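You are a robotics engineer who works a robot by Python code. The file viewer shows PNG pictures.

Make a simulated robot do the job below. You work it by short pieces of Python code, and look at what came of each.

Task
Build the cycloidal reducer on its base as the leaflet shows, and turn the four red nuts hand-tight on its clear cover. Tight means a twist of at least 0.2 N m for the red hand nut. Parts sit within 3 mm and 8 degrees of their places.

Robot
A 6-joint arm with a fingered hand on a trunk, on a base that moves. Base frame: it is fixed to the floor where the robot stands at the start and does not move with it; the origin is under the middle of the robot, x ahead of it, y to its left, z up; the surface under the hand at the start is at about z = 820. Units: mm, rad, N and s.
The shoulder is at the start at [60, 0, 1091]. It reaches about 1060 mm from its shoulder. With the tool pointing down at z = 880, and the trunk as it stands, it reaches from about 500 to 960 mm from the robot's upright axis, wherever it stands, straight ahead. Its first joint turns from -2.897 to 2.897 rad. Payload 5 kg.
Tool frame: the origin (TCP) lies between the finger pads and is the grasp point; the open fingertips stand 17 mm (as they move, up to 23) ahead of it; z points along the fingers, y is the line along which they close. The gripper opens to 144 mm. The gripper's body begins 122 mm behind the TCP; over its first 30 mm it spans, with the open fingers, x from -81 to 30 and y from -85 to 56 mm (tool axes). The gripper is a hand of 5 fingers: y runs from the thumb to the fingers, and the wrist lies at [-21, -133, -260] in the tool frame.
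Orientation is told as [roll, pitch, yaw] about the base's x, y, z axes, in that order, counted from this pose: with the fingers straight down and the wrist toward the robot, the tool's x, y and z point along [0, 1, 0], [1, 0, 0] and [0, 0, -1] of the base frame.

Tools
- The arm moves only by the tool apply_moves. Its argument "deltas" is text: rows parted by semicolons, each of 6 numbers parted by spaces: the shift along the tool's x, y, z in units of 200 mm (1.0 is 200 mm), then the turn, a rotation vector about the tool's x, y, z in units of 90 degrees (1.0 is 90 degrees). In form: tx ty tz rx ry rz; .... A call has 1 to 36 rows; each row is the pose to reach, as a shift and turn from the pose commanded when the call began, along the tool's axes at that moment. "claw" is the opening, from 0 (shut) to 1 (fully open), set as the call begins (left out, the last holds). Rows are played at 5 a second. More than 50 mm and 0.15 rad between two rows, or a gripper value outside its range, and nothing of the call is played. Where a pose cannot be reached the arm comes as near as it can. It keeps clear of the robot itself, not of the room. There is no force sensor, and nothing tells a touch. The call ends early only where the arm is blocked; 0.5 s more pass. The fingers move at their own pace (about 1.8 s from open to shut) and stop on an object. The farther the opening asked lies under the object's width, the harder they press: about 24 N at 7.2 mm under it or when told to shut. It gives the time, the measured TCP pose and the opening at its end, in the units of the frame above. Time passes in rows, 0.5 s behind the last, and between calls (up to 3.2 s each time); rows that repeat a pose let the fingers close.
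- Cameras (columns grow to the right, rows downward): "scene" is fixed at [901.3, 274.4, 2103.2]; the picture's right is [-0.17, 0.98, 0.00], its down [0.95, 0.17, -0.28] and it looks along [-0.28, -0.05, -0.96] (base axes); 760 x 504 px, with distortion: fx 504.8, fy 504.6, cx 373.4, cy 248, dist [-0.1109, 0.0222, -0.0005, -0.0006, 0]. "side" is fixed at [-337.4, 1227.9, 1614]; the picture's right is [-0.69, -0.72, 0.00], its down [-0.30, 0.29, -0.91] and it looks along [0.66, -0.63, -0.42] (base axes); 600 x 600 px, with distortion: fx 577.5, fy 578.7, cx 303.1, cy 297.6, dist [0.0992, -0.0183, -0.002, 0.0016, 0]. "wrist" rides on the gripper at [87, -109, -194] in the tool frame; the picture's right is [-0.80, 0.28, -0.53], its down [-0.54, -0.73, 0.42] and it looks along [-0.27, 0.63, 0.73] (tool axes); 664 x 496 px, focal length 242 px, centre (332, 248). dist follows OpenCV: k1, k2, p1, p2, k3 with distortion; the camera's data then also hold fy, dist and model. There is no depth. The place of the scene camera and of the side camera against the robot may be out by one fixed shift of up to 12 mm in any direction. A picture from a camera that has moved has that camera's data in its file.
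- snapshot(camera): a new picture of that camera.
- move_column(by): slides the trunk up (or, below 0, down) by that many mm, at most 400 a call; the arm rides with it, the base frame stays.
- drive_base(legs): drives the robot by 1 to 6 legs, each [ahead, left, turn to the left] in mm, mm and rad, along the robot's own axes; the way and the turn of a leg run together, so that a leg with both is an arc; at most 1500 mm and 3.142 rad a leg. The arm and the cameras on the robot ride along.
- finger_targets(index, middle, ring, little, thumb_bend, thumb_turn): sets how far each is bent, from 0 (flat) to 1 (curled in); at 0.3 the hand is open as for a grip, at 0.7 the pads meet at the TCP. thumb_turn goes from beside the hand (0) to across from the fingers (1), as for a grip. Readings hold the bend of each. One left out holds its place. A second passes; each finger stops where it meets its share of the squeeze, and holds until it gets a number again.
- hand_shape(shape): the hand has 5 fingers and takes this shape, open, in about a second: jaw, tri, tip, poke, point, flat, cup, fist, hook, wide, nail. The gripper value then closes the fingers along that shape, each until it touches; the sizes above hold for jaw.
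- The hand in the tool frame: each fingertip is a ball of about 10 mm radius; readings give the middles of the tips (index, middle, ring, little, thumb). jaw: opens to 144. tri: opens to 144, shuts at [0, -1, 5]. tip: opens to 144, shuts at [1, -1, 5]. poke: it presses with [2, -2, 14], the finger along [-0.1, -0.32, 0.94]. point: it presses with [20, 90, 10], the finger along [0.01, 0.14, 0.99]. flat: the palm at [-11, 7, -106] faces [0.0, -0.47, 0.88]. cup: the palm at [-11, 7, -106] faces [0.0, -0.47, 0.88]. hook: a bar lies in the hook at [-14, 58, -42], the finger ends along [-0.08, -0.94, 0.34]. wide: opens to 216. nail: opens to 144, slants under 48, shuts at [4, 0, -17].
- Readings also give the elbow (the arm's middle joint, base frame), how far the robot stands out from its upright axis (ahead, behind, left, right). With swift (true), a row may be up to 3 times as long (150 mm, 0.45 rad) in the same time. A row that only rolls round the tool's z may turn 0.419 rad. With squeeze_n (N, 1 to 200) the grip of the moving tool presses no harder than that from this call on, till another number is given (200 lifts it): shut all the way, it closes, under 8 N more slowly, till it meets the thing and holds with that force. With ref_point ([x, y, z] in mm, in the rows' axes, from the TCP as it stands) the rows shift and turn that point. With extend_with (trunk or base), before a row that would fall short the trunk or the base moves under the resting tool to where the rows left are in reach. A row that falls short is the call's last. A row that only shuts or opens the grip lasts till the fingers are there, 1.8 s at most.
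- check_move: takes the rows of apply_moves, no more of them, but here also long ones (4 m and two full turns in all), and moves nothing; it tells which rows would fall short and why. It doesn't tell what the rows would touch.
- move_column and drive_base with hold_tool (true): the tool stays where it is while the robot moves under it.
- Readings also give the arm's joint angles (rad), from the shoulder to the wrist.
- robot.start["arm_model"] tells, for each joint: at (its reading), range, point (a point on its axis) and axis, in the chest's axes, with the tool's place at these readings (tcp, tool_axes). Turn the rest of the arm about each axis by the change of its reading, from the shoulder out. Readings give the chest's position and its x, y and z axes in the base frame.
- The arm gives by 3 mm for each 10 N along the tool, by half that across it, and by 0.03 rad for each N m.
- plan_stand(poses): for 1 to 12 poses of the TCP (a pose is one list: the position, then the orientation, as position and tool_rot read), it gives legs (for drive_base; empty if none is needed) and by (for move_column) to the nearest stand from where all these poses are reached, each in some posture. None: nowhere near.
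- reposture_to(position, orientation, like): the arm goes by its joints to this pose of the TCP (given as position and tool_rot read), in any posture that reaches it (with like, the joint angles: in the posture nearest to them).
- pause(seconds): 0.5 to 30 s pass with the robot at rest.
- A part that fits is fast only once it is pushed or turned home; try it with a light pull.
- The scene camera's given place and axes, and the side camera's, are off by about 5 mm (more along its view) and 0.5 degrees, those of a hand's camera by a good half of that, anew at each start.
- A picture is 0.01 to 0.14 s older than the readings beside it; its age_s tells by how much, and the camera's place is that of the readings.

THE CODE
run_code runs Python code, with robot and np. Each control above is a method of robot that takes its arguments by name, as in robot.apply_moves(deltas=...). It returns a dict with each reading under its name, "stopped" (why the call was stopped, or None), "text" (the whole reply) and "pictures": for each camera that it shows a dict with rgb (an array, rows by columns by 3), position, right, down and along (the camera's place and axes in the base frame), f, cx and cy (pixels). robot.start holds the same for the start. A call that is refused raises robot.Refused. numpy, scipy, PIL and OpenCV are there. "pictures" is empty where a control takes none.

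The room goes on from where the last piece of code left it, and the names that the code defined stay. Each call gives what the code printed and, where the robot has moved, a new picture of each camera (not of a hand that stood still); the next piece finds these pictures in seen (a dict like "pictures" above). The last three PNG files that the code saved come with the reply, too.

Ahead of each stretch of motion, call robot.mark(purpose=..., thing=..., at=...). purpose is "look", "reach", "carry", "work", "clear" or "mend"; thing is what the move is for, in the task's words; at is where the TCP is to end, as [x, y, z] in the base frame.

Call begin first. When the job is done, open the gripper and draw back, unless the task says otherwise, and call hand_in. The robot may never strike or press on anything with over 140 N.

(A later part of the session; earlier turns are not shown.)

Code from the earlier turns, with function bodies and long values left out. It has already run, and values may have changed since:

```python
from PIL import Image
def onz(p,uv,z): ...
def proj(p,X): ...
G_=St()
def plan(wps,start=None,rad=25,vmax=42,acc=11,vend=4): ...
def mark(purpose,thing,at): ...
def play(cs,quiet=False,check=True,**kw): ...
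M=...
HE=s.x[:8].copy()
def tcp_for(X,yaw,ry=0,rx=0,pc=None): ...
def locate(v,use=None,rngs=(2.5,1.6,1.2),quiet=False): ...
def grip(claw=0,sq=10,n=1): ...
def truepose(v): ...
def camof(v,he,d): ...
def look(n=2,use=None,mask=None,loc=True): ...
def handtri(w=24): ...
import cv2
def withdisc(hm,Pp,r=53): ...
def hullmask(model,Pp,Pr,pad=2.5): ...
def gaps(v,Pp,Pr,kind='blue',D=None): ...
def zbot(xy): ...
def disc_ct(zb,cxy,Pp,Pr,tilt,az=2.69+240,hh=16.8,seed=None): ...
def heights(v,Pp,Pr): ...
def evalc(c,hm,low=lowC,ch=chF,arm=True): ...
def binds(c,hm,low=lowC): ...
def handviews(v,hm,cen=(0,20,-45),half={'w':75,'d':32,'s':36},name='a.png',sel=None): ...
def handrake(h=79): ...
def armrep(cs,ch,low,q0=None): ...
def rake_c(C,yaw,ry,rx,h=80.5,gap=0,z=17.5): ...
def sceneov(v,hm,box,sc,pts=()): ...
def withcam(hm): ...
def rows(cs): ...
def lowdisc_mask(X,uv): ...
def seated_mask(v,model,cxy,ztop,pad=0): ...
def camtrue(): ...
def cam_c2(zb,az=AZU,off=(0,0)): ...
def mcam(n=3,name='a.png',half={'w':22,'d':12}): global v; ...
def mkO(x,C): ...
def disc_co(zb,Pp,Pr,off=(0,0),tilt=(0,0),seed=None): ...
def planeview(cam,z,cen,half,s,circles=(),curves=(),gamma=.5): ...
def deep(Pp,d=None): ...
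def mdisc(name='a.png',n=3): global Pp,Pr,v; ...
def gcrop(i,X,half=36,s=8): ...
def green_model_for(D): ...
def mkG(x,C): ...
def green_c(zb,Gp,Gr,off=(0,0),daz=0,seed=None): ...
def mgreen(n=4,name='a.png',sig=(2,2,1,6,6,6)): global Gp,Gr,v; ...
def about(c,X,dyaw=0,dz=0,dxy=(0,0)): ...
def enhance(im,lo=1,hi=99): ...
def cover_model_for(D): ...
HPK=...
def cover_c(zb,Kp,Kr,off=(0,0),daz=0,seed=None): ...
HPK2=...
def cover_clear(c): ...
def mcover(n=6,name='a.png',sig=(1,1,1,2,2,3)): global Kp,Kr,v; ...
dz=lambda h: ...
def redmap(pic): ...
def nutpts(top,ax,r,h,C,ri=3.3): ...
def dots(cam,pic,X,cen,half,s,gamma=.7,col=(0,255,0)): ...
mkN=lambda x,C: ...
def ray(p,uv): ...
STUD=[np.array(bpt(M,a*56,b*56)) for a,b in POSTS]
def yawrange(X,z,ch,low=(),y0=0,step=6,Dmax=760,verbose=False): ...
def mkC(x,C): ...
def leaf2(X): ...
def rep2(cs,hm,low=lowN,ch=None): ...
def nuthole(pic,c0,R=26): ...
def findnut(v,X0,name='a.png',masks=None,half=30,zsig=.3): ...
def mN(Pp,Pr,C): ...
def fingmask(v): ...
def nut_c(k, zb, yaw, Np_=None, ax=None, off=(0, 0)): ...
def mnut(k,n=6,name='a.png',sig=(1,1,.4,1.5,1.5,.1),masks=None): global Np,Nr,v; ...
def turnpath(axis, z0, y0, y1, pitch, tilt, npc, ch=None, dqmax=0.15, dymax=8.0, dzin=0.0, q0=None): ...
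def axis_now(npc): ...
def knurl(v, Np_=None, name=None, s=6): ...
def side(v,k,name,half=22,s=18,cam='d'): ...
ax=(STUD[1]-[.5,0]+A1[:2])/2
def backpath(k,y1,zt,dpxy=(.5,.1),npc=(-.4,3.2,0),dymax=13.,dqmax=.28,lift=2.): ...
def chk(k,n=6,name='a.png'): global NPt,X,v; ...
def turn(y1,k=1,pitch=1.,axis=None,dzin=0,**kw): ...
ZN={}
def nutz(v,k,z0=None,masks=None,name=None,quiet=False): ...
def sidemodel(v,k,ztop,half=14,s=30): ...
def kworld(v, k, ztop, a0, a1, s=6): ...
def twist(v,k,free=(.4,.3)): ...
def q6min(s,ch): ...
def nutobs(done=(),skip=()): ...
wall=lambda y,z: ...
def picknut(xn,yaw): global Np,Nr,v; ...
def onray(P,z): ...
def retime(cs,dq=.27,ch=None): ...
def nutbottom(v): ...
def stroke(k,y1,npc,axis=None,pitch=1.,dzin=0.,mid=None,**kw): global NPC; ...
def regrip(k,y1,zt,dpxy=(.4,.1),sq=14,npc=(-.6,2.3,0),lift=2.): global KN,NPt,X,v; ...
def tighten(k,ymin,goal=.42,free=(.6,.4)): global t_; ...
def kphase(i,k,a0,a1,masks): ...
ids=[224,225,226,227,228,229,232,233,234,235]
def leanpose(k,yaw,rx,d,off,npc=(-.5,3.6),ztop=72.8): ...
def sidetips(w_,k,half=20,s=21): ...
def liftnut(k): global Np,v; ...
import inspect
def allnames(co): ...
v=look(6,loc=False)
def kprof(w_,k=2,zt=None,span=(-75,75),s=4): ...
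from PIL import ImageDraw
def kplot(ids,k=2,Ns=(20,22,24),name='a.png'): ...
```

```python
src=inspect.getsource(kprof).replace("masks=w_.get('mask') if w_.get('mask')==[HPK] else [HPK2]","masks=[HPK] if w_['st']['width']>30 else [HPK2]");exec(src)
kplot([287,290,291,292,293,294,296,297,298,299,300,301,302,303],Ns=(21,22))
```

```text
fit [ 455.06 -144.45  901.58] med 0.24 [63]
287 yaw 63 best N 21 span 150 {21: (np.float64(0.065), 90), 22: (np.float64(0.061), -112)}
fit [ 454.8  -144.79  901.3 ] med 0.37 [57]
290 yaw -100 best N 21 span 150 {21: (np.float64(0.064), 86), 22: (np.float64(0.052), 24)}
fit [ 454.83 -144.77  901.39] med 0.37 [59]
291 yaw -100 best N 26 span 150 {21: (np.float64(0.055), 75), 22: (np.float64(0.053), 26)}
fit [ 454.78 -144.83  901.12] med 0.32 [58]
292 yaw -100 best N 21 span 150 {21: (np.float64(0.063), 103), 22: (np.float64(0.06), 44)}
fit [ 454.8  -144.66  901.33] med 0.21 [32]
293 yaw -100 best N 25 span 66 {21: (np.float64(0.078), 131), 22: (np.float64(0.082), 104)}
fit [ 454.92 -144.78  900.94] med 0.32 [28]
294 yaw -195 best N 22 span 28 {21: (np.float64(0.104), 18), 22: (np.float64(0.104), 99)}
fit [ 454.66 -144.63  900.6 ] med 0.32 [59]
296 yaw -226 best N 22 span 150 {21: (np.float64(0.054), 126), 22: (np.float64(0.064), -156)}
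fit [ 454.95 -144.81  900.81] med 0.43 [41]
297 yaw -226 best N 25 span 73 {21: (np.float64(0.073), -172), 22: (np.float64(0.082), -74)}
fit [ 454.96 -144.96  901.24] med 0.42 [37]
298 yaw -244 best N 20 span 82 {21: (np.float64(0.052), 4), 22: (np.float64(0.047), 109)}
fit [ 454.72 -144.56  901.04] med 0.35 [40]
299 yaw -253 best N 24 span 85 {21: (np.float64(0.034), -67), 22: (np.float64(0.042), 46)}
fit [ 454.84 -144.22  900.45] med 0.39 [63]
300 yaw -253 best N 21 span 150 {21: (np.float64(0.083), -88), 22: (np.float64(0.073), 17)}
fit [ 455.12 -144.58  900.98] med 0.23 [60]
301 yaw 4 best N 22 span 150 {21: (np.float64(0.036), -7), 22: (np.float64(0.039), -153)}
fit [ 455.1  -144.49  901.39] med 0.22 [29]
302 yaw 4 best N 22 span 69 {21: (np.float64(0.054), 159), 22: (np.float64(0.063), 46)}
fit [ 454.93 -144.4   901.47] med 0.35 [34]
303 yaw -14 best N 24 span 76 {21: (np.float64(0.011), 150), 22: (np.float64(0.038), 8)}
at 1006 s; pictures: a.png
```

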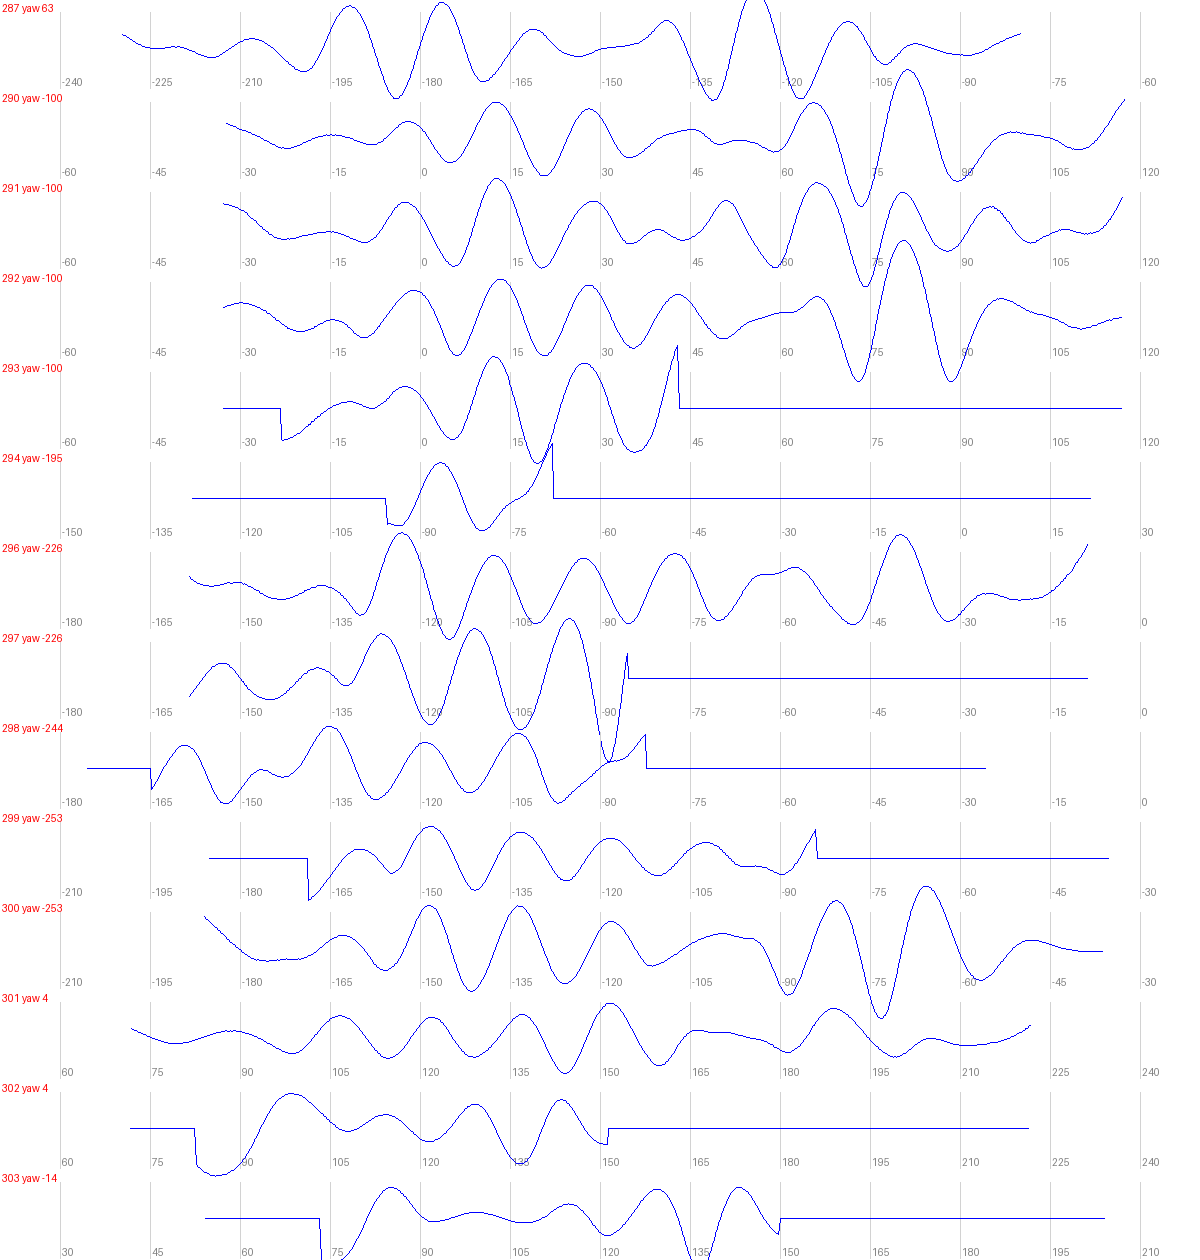

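```python
kplot([263,264,265,266,267,268,269,270,271],k=0,Ns=(24,))
```

```text
fit [561.7  -27.03 901.27] med 0.26 [62]
263 yaw 76 best N 22 span 148 {24: (np.float64(0.013), -100)}
fit [561.81 -27.34 901.22] med 0.37 [36]
264 yaw 76 best N 23 span 72 {24: (np.float64(0.132), -28)}
fit [561.51 -27.62 901.64] med 0.45 [25]
265 yaw -137 best N 25 span 50 {24: (np.float64(0.079), -23)}
fit [561.64 -27.15 900.84] med 0.56 [30]
266 yaw -161 best N 23 span 56 {24: (np.float64(0.082), 163)}
fit [561.79 -27.26 900.71] med 0.3 [32]
267 yaw -181 best N 24 span 58 {24: (np.float64(0.089), 162)}
fit [561.29 -27.61 901.25] med 0.46 [32]
268 yaw -195 best N 25 span 58 {24: (np.float64(0.076), -20)}
fit [561.73 -27.34 901.04] med 0.52 [31]
269 yaw -202 best N 19 span 64 {24: (np.float64(0.026), -178)}
fit [561.46 -27.41 901.03] med 0.5 [30]
270 yaw -212 best N 22 span 54 {24: (np.float64(0.08), -61)}
fit [561.33 -27.42 901.15] med 0.35 [61]
271 yaw -212 best N 21 span 150 {24: (np.float64(0.022), -116)}
at 1006 s; pictures: a.png
```

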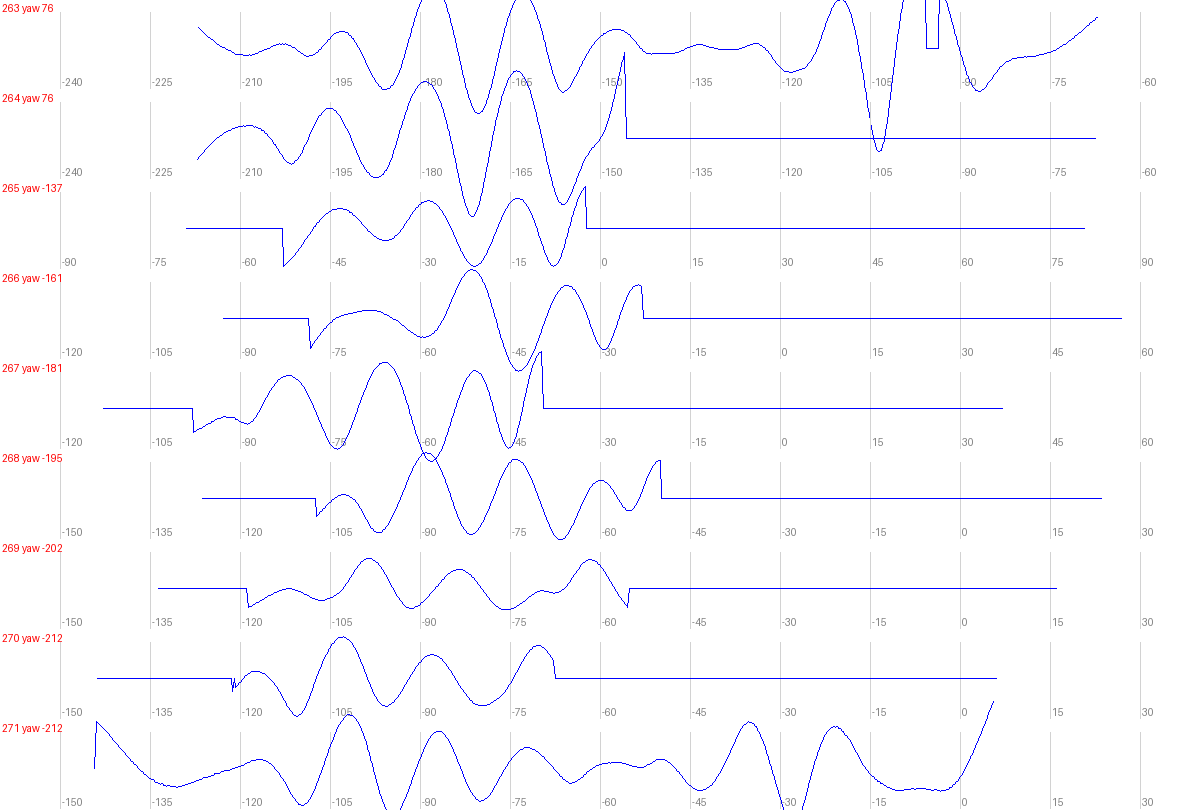

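```python
c0=G_.c.copy()
mark('mend','red nut',c0+dz(4));play([c0+dz(2),c0+dz(4)],claw=40/144)
v=look(6,loc=False);v['mask']=[HPK];locate(v);X,NPt=nutz(v,2,masks=[HPK],name='a.png');i_open=v['i']
tg=tcp_for(np.r_[STUD[2]-[1.0,.35],M['bz']+73+.5],61,0,-3,pc=np.array([.1,3.4,6.9]));print(tg)
c1=G_.c.copy();up=tg+dz(2.2)
cs=retime(plan([up,tg],rad=4,vmax=42,acc=14,vend=6));print(len(cs),np.array(cs).round(1)[:,[2,3,5]].tolist())
Q=rep2(cs,handtri(42),[(0,0,1,0)])
mark('reach','red nut',tg);play(cs)
v=look(6,loc=False);v['mask']=[HPK];locate(v);X,NPt=nutz(v,2,masks=[HPK],name='b.png');print(truepose(v)[0][2]-M['bz'],G_.st['fingertips'])
kplot([301,302,303,i_open,v['i']],Ns=(24,),name='c.png')
```

```text
t 1006.4 v 303 cmd [ 450.28 -143.43  910.6   -14.      0.      0.  ] err [ 0.22  0.93 -1.7 ] [ 0.1   0.15 -0.15] w 38.2 stop None q [1.091, -0.051, 0.0, 2.192, 0.564, 0.81, -1.587] chest [76.9, 213.5, 1003.9]
locate n 350 med 0.12 dp [ 0.41  0.08 -0.17] [ 0.01 -0.03  0.03]
fit [ 455.09 -144.55  901.15] med 0.32 [62]
v 304 yaw -14 nut top 73.07 miss [0.12 0.1 ] in tool [-1.36  4.99  7.75] true-cmd [ 0.26  1.44 -1.6  -0.11  0.13  0.13]
[ 452.19 -148.28  908.38   61.      0.     -3.  ]
14 [[910.6, -12.0, -0.1], [910.6, -7.8, -0.2], [910.6, -1.6, -0.5], [910.6, 5.2, -0.8], [910.6, 12.0, -1.0], [910.6, 18.8, -1.3], [910.6, 25.6, -1.6], [910.6, 32.4, -1.9], [910.6, 39.1, -2.1], [910.6, 45.9, -2.4], [910.6, 52.0, -2.6], [910.6, 56.5, -2.8], [910.6, 59.5, -2.9], [908.4, 61.0, -3.0]]
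hand [147, 149, 151, 150, 134, 117, 102, 87, 73, 60, 50, 43, 39, 37]
D [426, 434, 446, 461, 476, 492, 508, 524, 539, 555, 568, 578, 584, 586]
arm [218, 208, 193, 176, 160, 144, 128, 114, 100, 87, 77, 70, 66, 64]
max dq [0.02 0.04 0.   0.06 0.07 0.1  0.13] min [ 1.09 -0.04  0.    1.61 -0.03  0.84 -2.89] max [ 1.15  0.42  0.    2.18  0.57  1.87 -1.64]
t 1010.2 v 304 cmd [ 452.19 -148.28  908.38   61.      0.     -3.  ] err [-0.29  1.58 -0.88] [-0.14  0.14  0.14] w 39.9 stop None q [1.084, 0.417, 0.0, 1.621, -0.028, 1.866, -2.889] chest [77.0, 213.0, 1004.0]
locate n 292 med 0.13 dp [ 0.93 -0.87  0.04] [0.02 0.1  0.05]
fit [ 455.03 -144.46  901.28] med 0.33 [63]
v 305 yaw 61 nut top 73.31 miss [-0.03  0.07] in tool [-0.19  3.27  6.46] true-cmd [ 0.82  0.7  -0.61  0.12  0.2   0.17]
79.60277021668776 [[11.9, 30.2, 6.6], [-13.3, 30.0, 6.2], [-34.9, -10.0, -77.3], [-51.1, -10.7, -87.7], [0.2, -32.2, 5.6]]
fit [ 455.1  -144.57  901.02] med 0.23 [60]
301 yaw 4 best N 22 span 150 {24: (np.float64(0.025), -34)}
fit [ 455.07 -144.47  901.45] med 0.24 [29]
302 yaw 4 best N 22 span 68 {24: (np.float64(0.053), 166)}
fit [ 454.91 -144.37  901.54] med 0.36 [34]
303 yaw -14 best N 24 span 76 {24: (np.float64(0.071), 138)}
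fit [ 455.07 -144.53  901.19] med 0.32 [62]
304 yaw -14 best N 25 span 150 {24: (np.float64(0.021), 149)}
fit [ 454.99 -144.47  901.34] med 0.32 [63]
305 yaw 61 best N 21 span 146 {24: (np.float64(0.043), 140)}
at 1010 s; pictures: scene, wrist, side, a.png, b.png, c.png
```

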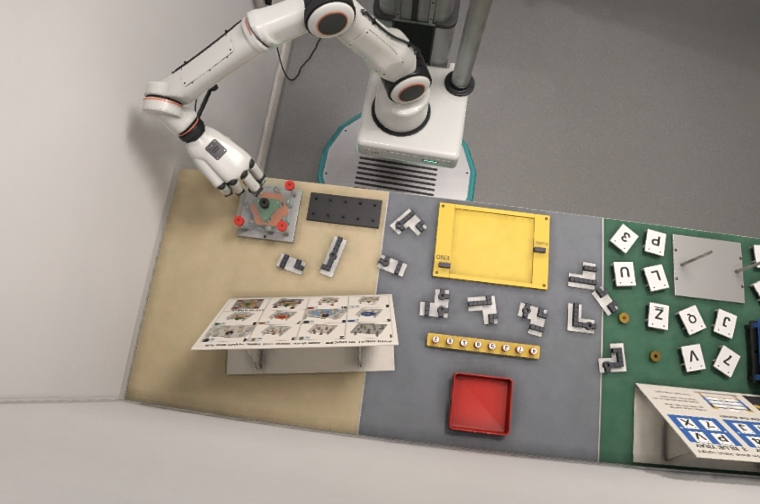

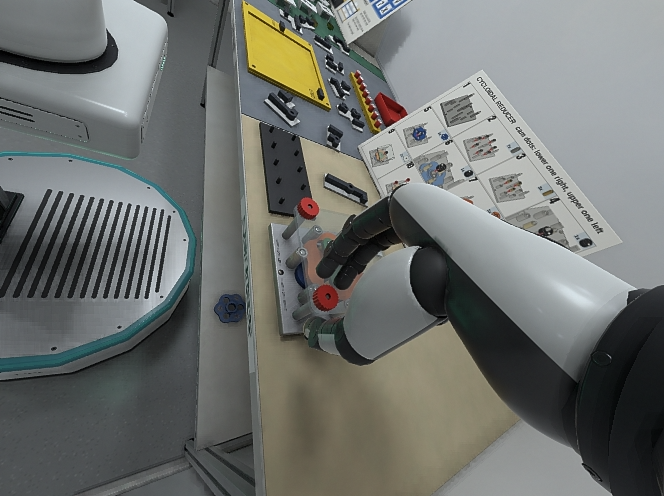

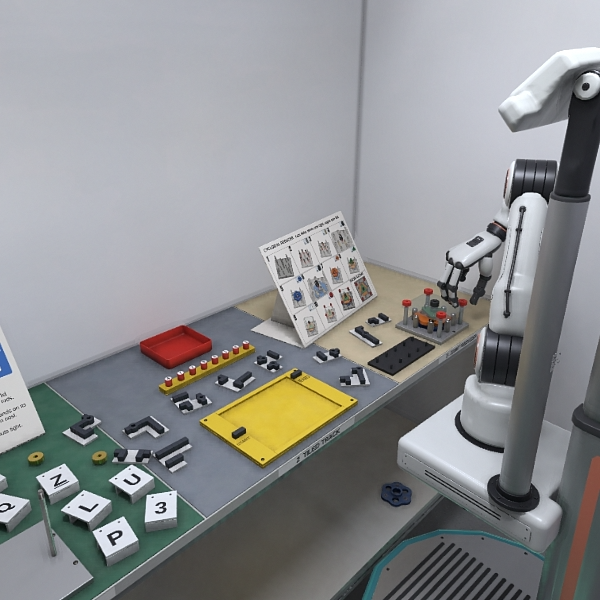

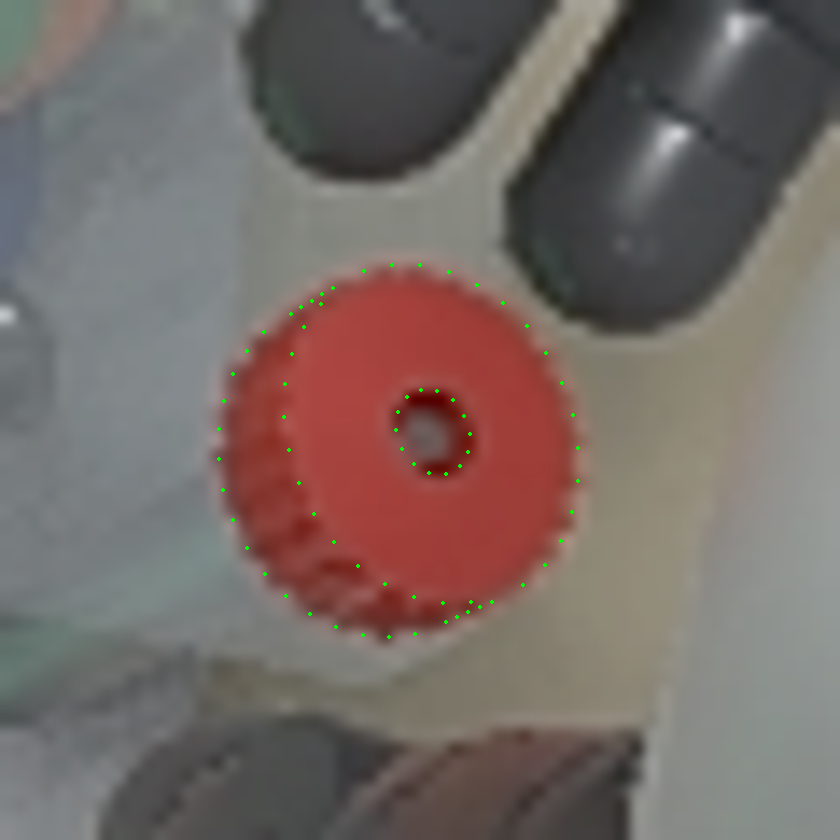

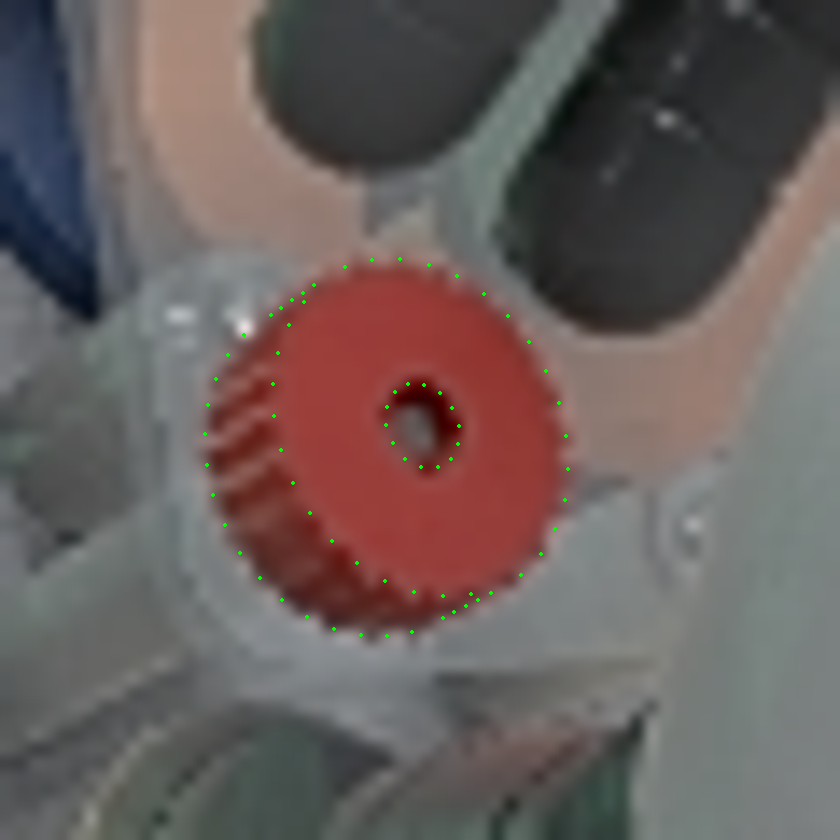

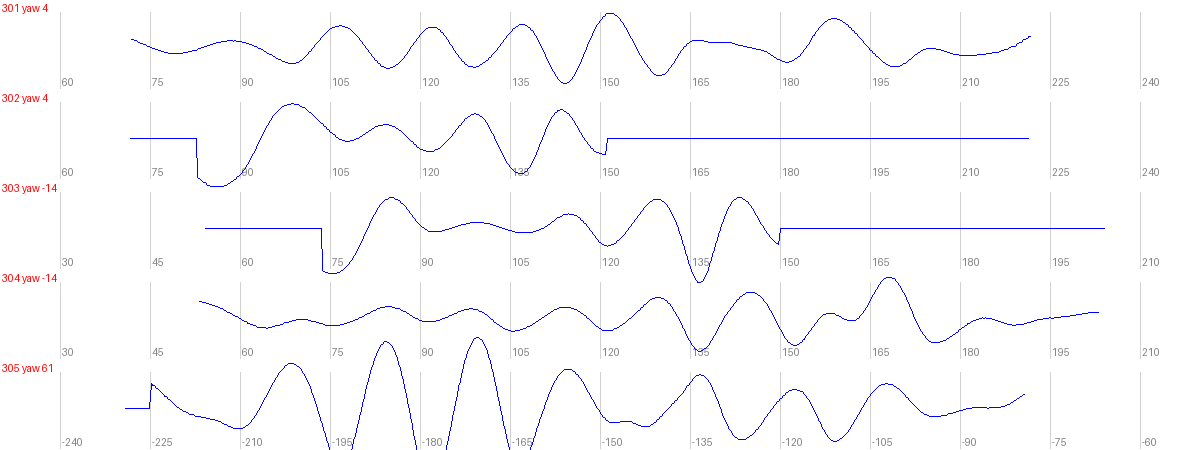

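```python
mark('work','red nut',G_.c);grip(0,14,1);KN=[];chk(2);print(truepose(v)[0][2]-M['bz']);t_=twist(v,2,(.8,.6));IDS=[305,v['i']];kplot(IDS,Ns=(24,),name='c.png')
```

```text
t 1012.1 v 305 cmd [ 452.19 -148.28  908.38   61.      0.     -3.  ] err [ 0.61  0.68 -0.68] [-0.16  0.22  0.08] w 11.0 stop None q [1.084, 0.417, 0.0, 1.62, -0.028, 1.864, -2.889] chest [76.8, 212.8, 1003.2]
[12.1, 14.3, 5.1] [1.0, -14.4, 4.4]
locate n 291 med 0.12 dp [ 0.67 -0.62  0.23] [0.04 0.08 0.03]
fit [ 454.95 -144.7   901.5 ] med 0.3 [31]
v 306 yaw 61 nut top 73.29 miss [ 0.05 -0.09] in tool [-0.02  3.68  6.46] true-cmd [ 0.84  0.1  -0.65  0.08  0.17  0.21]
[[12.1, 14.3, 5.1], [-12.0, 13.9, 5.0]] [1.0, -14.4, 4.4] [0.68, 0.68, 0.99, 1.0, 0.67, 1.0]
79.56692633083662
lag 0.08 deg -> 0.05 Nm at TCP, side force [-0.  3.] net clockwise twist on the nut 0.05
fit [ 455.   -144.47  901.33] med 0.32 [63]
305 yaw 61 best N 21 span 146 {24: (np.float64(0.043), 140)}
fit [ 454.95 -144.7   901.49] med 0.3 [31]
306 yaw 61 best N 21 span 65 {24: (np.float64(0.094), 70)}
at 1012 s; pictures: scene, wrist, side, a.png, c.png
```

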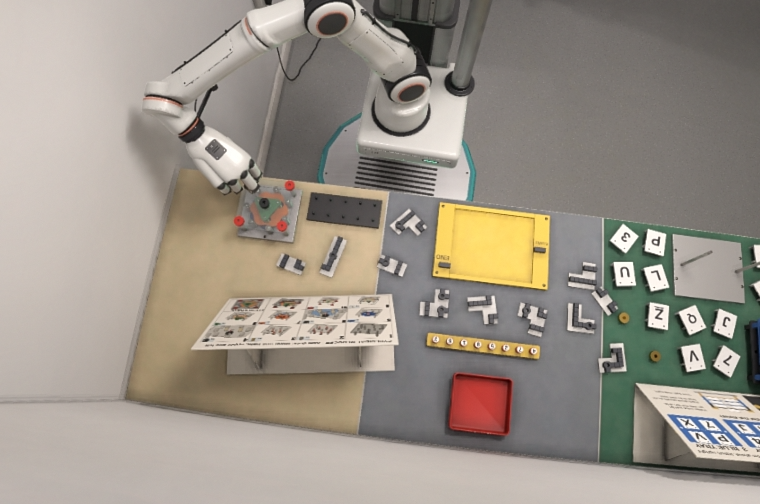

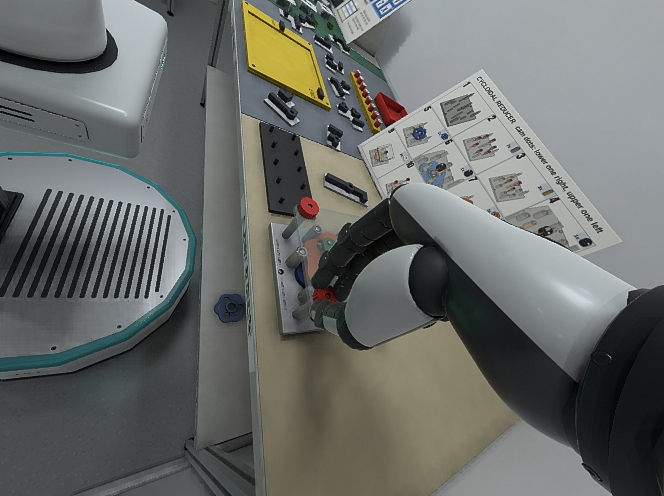

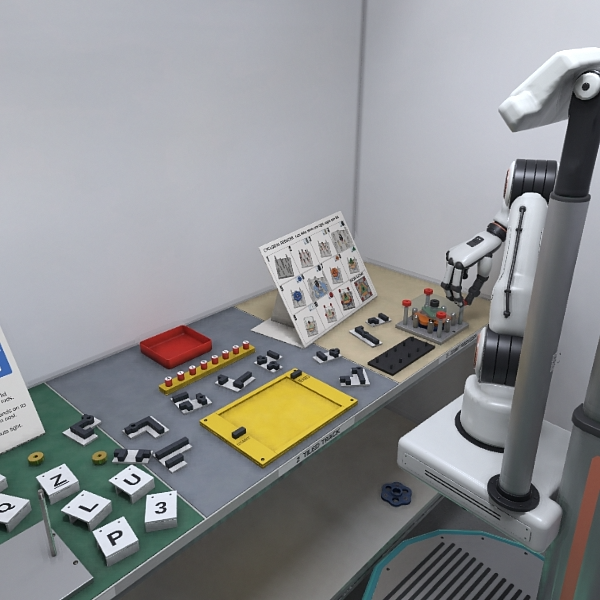

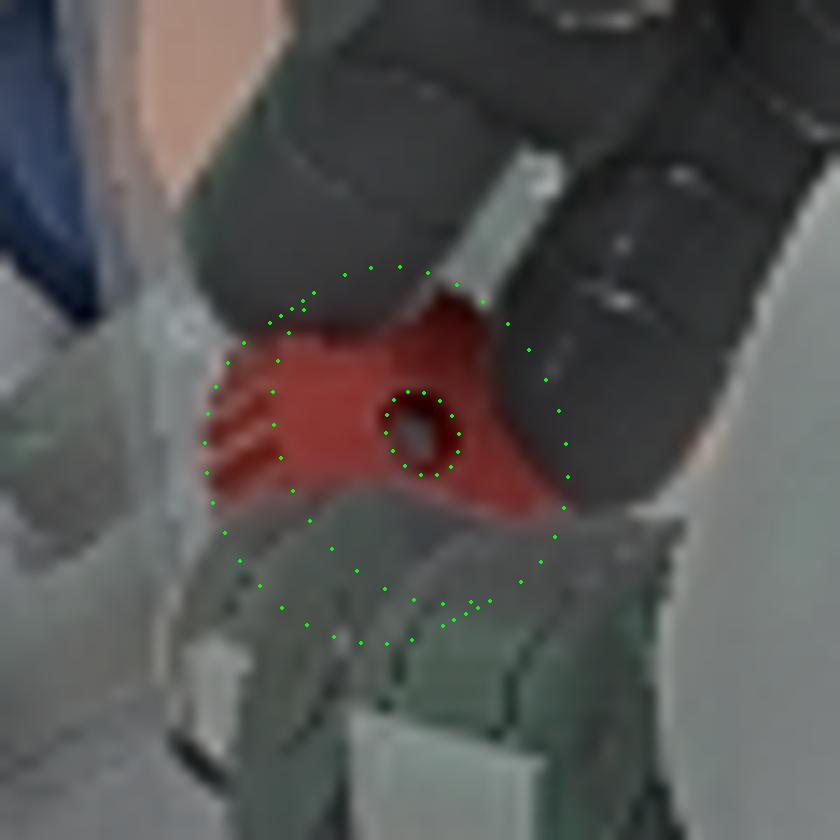

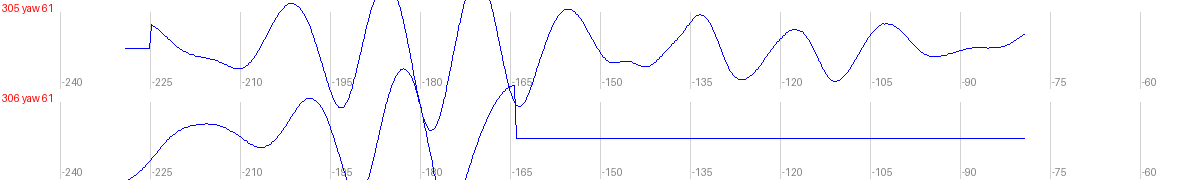

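```python
NPC=np.array([0.,3.8,6.5])
turn(23.5,k=2,pitch=.6);t_=twist(v,2,(.7,.3));print(truepose(v)[0][2]-M['bz']);IDS.append(v['i']);kplot(IDS,Ns=(24,),name='c.png')
```

```text
rows 9 q min [ 1.09  0.19  0.    1.61 -0.03  1.37 -2.89] max [ 1.17  0.42  0.    1.93  0.39  1.87 -2.34]
t 1014.4 v 306 cmd [ 450.41 -146.31  908.32   23.5     0.     -3.  ] err [-0.61  1.21 -0.62] [ 0.23  0.19 -0.11] w 9.6 stop None q [1.164, 0.192, 0.0, 1.932, 0.386, 1.37, -2.332] chest [76.5, 213.1, 1003.2]
locate n 369 med 0.13 dp [ 0.32 -0.81  0.41] [-0.    0.    0.02]
fit [ 454.95 -144.43  901.13] med 0.28 [34]
v 307 yaw 24 nut top 72.94 miss [0.03 0.16] in tool [-0.04  4.13  6.94] true-cmd [ 0.45  0.11 -0.49 -0.13  0.32  0.09]
[[12.1, 14.3, 5.1], [-13.1, 16.5, 6.1]] [-2.9, -14.5, 2.9] [0.68, 0.67, 1.0, 1.0, 0.68, 1.0]
lag -0.13 deg -> -0.08 Nm at TCP, side force [1. 1.] net clockwise twist on the nut -0.07
79.65962757968748
fit [ 455.05 -144.45  901.25] med 0.33 [63]
305 yaw 61 best N 21 span 146 {24: (np.float64(0.043), 140)}
fit [ 455.   -144.67  901.4 ] med 0.3 [31]
306 yaw 61 best N 21 span 65 {24: (np.float64(0.094), 69)}
fit [ 455.   -144.44  901.04] med 0.28 [34]
307 yaw 24 best N 25 span 76 {24: (np.float64(0.101), 3)}
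at 1014 s; pictures: scene, wrist, side, a.png, c.png
```

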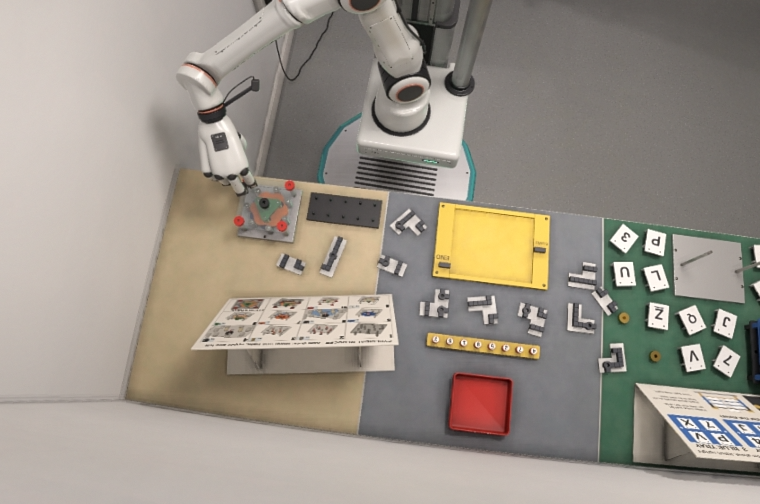

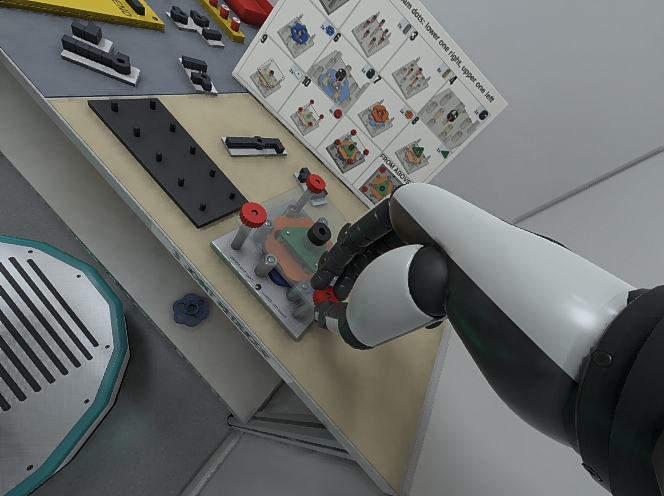

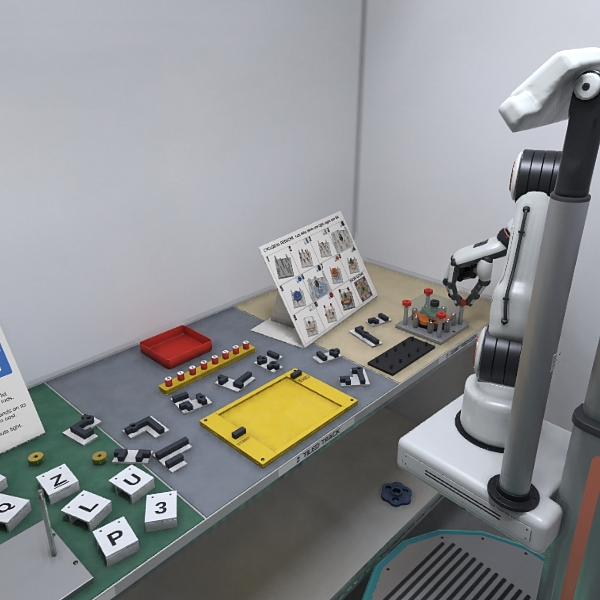

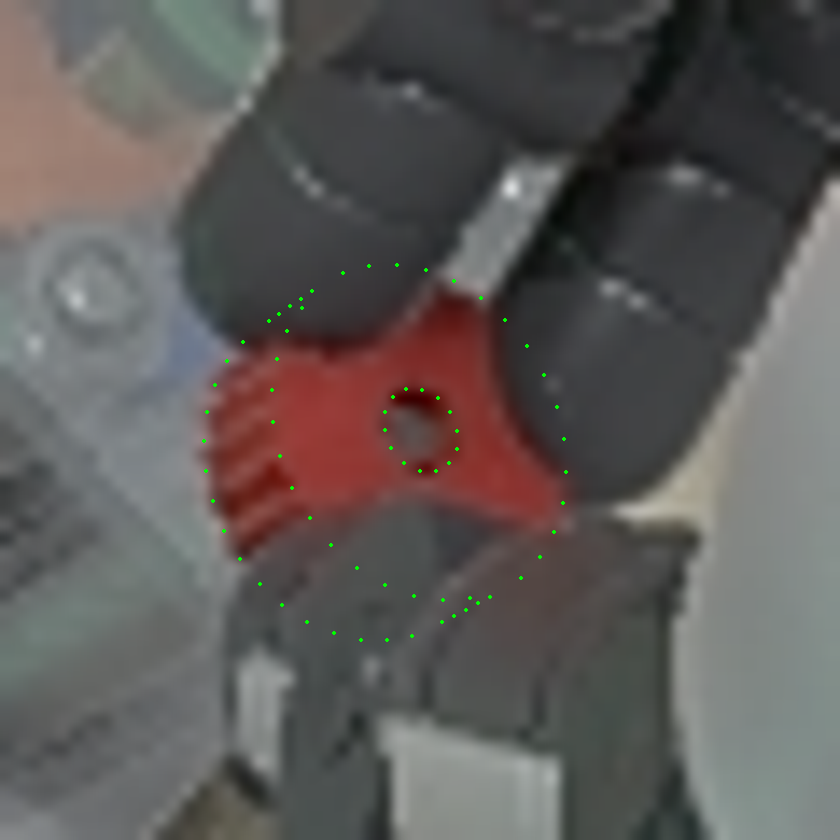

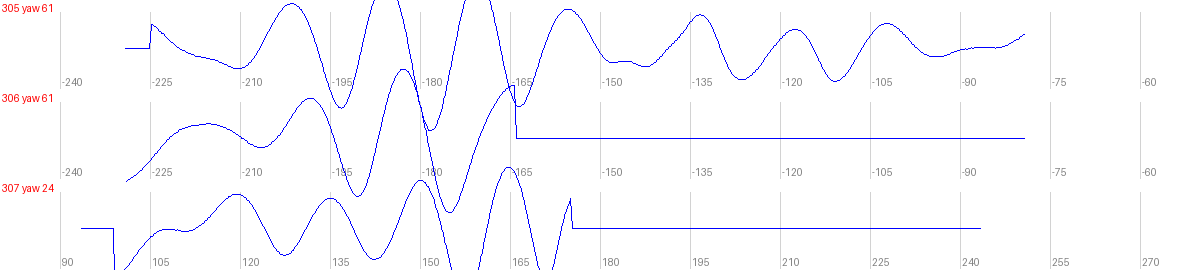

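```python
turn(-1.5,k=2,pitch=.6);t_=twist(v,2,(.5,.3));print(truepose(v)[0][2]-M['bz']);IDS.append(v['i']);kplot(IDS[-3:],Ns=(24,),name='c.png')
```

```text
rows 7 q min [ 1.15  0.02  0.    1.93  0.39  1.   -2.34] max [ 1.17  0.19  0.    2.14  0.61  1.37 -1.95]
t 1016.3 v 307 cmd [ 450.06 -144.56  908.28   -1.5     0.     -3.  ] err [ 0.14  0.46 -0.48] [ 0.29  0.13 -0.32] w 9.5 stop None q [1.152, 0.019, 0.0, 2.14, 0.604, 0.998, -1.937] chest [76.4, 213.2, 1003.2]
locate n 374 med 0.12 dp [ 0.14 -0.08  0.11] [ 0.02 -0.    0.02]
fit [ 454.94 -144.64  901.05] med 0.29 [29]
v 308 yaw -2 nut top 72.93 miss [-0.01 -0.02] in tool [-0.73  4.6   6.64] true-cmd [-0.05  0.8  -0.77 -0.33  0.26  0.2 ]
[[12.4, 15.2, 5.0], [-12.9, 14.9, 4.8]] [-0.6, -14.0, 3.3] [0.68, 0.67, 1.0, 1.0, 0.68, 1.0]
lag -0.33 deg -> -0.19 Nm at TCP, side force [ 3. -3.] net clockwise twist on the nut -0.20
79.33910680187034
fit [ 455.   -144.67  901.4 ] med 0.3 [31]
306 yaw 61 best N 21 span 65 {24: (np.float64(0.094), 69)}
fit [ 455.   -144.44  901.04] med 0.28 [34]
307 yaw 24 best N 25 span 76 {24: (np.float64(0.101), 3)}
fit [ 454.95 -144.64  901.04] med 0.29 [29]
308 yaw -2 best N 24 span 71 {24: (np.float64(0.078), -139)}
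at 1016 s; pictures: scene, wrist, side, a.png, c.png
```

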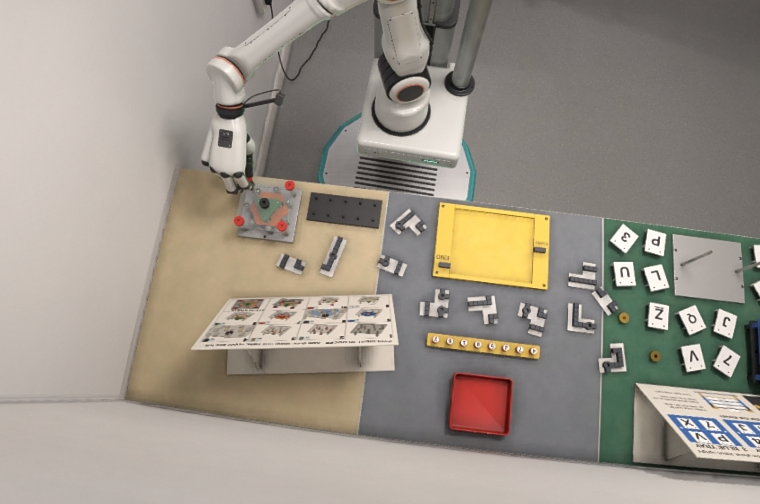

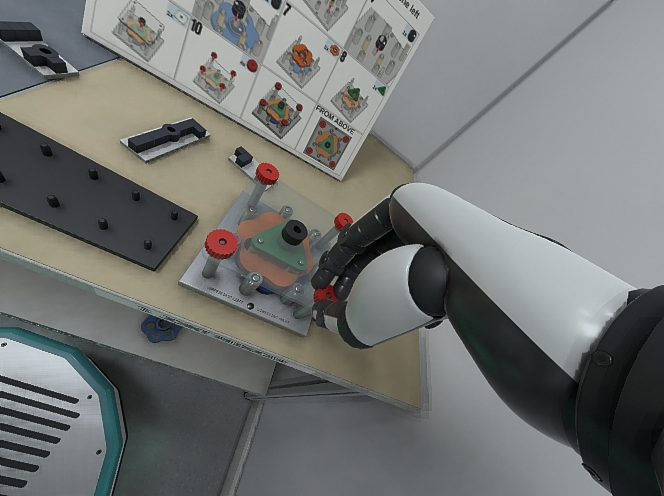

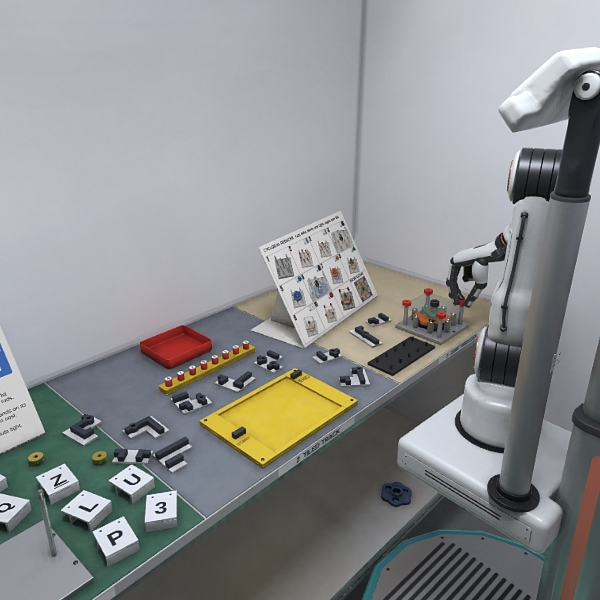

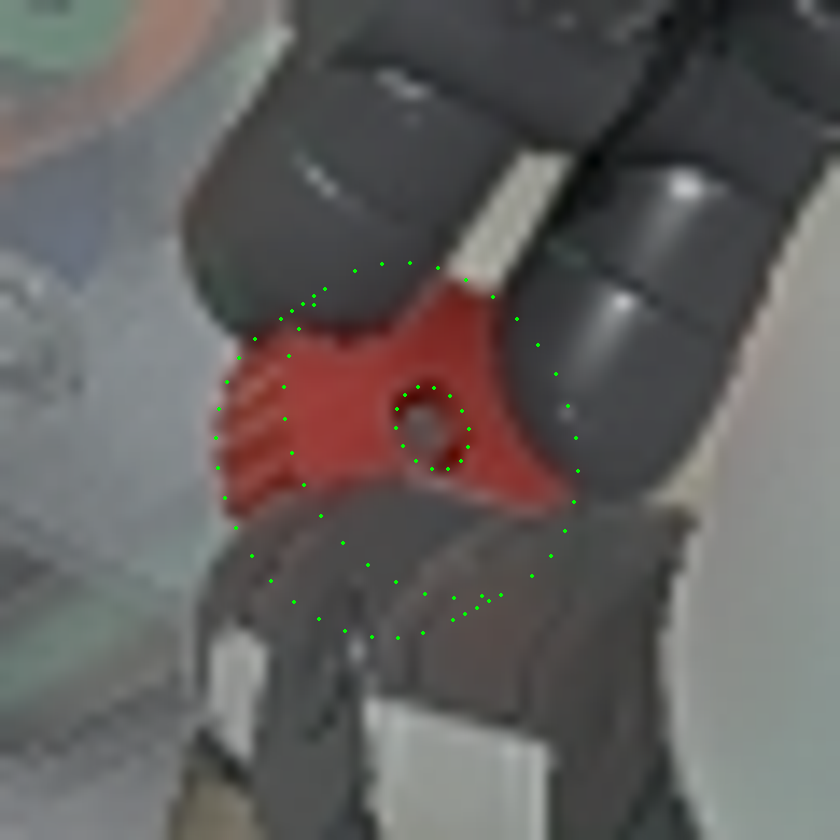

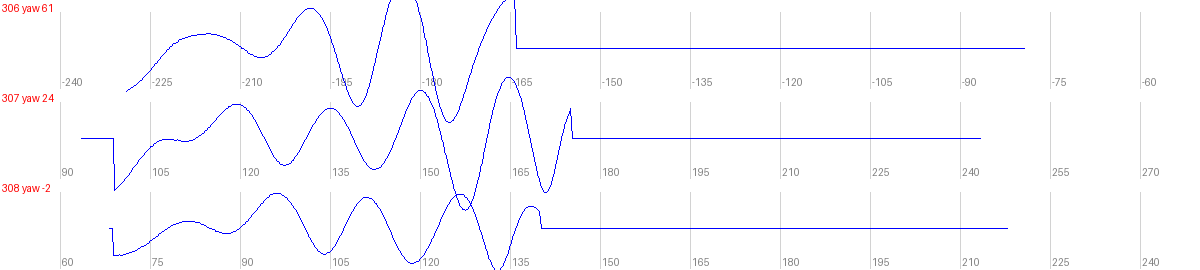

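```python
cam=camof(v,HE,v['dp']);p,R=truepose(v);uv0=proj(cam,X);print(uv0)
for px in [(200,735),(245,790),(215,640),(265,650),(255,750)]:
    uv=np.array(uv0).ravel()+(np.array(px)-420)/14
    for zz in (M['bz']+58.5,M['bz']+65):
        P_=onz(cam,uv,zz);print(px,zz-M['bz'],(R.T@(P_-p)).round(1),(P_[:2]-STUD[2]).round(1),end=' | ')
    print()
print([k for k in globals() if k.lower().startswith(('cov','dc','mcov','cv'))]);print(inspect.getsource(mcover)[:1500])
```

```text
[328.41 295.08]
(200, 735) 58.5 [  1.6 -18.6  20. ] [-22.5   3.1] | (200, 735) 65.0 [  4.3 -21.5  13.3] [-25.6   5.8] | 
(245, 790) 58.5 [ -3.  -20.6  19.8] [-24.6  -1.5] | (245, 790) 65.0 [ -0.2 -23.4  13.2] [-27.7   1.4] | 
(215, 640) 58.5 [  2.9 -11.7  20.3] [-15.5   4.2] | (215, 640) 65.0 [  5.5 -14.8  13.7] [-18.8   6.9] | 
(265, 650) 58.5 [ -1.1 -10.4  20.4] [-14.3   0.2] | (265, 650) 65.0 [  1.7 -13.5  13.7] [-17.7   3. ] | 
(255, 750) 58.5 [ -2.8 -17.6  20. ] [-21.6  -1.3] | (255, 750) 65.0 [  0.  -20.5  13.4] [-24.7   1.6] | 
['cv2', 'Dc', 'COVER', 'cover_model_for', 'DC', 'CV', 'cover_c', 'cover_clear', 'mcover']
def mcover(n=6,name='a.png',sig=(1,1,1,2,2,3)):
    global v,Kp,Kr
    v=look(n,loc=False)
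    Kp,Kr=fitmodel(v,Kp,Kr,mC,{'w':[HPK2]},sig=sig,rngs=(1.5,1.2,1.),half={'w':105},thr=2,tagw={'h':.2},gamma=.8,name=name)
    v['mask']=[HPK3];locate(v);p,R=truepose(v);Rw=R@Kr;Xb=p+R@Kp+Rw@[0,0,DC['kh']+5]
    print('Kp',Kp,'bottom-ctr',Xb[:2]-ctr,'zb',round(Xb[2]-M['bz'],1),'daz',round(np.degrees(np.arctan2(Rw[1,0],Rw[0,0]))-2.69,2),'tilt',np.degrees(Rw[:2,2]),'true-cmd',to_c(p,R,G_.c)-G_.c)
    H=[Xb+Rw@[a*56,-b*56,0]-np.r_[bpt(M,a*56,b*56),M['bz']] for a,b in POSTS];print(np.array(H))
at 1016 s; pictures: none, as the robot has not moved
```

```python
NPC=np.array([-.2,4.1,6.5])
turn(-31,k=2,pitch=.6);t_=twist(v,2,(.3,.5));print(truepose(v)[0][2]-M['bz']);IDS.append(v['i']);kplot(IDS[-3:],Ns=(24,),name='c.png')
```

```text
rows 8 q min [ 1.03 -0.15  0.    2.14  0.61  0.53 -1.95] max [ 1.15  0.02  0.    2.32  0.69  1.   -1.24]
t 1018.4 v 308 cmd [ 450.79 -142.42  908.23  -31.      0.     -3.  ] err [-0.19  0.72 -0.63] [-0.21 -0.45 -0.05] w 8.3 stop None q [1.033, -0.157, 0.0, 2.327, 0.649, 0.518, -1.248] chest [75.5, 213.3, 1003.9]
locate n 344 med 0.14 dp [0.58 0.42 0.41] [ 0.02 -0.04  0.03]
fit [ 455.   -144.67  900.98] med 0.41 [34]
v 309 yaw -31 nut top 72.94 miss [0.04 0.02] in tool [-1.13  4.79  7.39] true-cmd [ 0.28  1.49 -0.03 -0.05  0.05 -0.45]
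[[12.1, 13.2, 5.2], [-11.9, 16.8, 6.1]] [-3.1, -12.8, 3.2] [0.69, 0.66, 1.0, 1.0, 0.68, 1.0]
lag -0.05 deg -> -0.03 Nm at TCP, side force [ 0. -6.] net clockwise twist on the nut -0.05
80.02550408242757
fit [ 455.   -144.44  901.04] med 0.28 [34]
307 yaw 24 best N 25 span 76 {24: (np.float64(0.101), 3)}
fit [ 454.94 -144.64  901.05] med 0.29 [29]
308 yaw -2 best N 24 span 71 {24: (np.float64(0.078), -138)}
fit [ 455.   -144.67  900.99] med 0.41 [34]
309 yaw -31 best N 25 span 65 {24: (np.float64(0.022), -82)}
at 1018 s; pictures: scene, wrist, side, a.png, c.png
```

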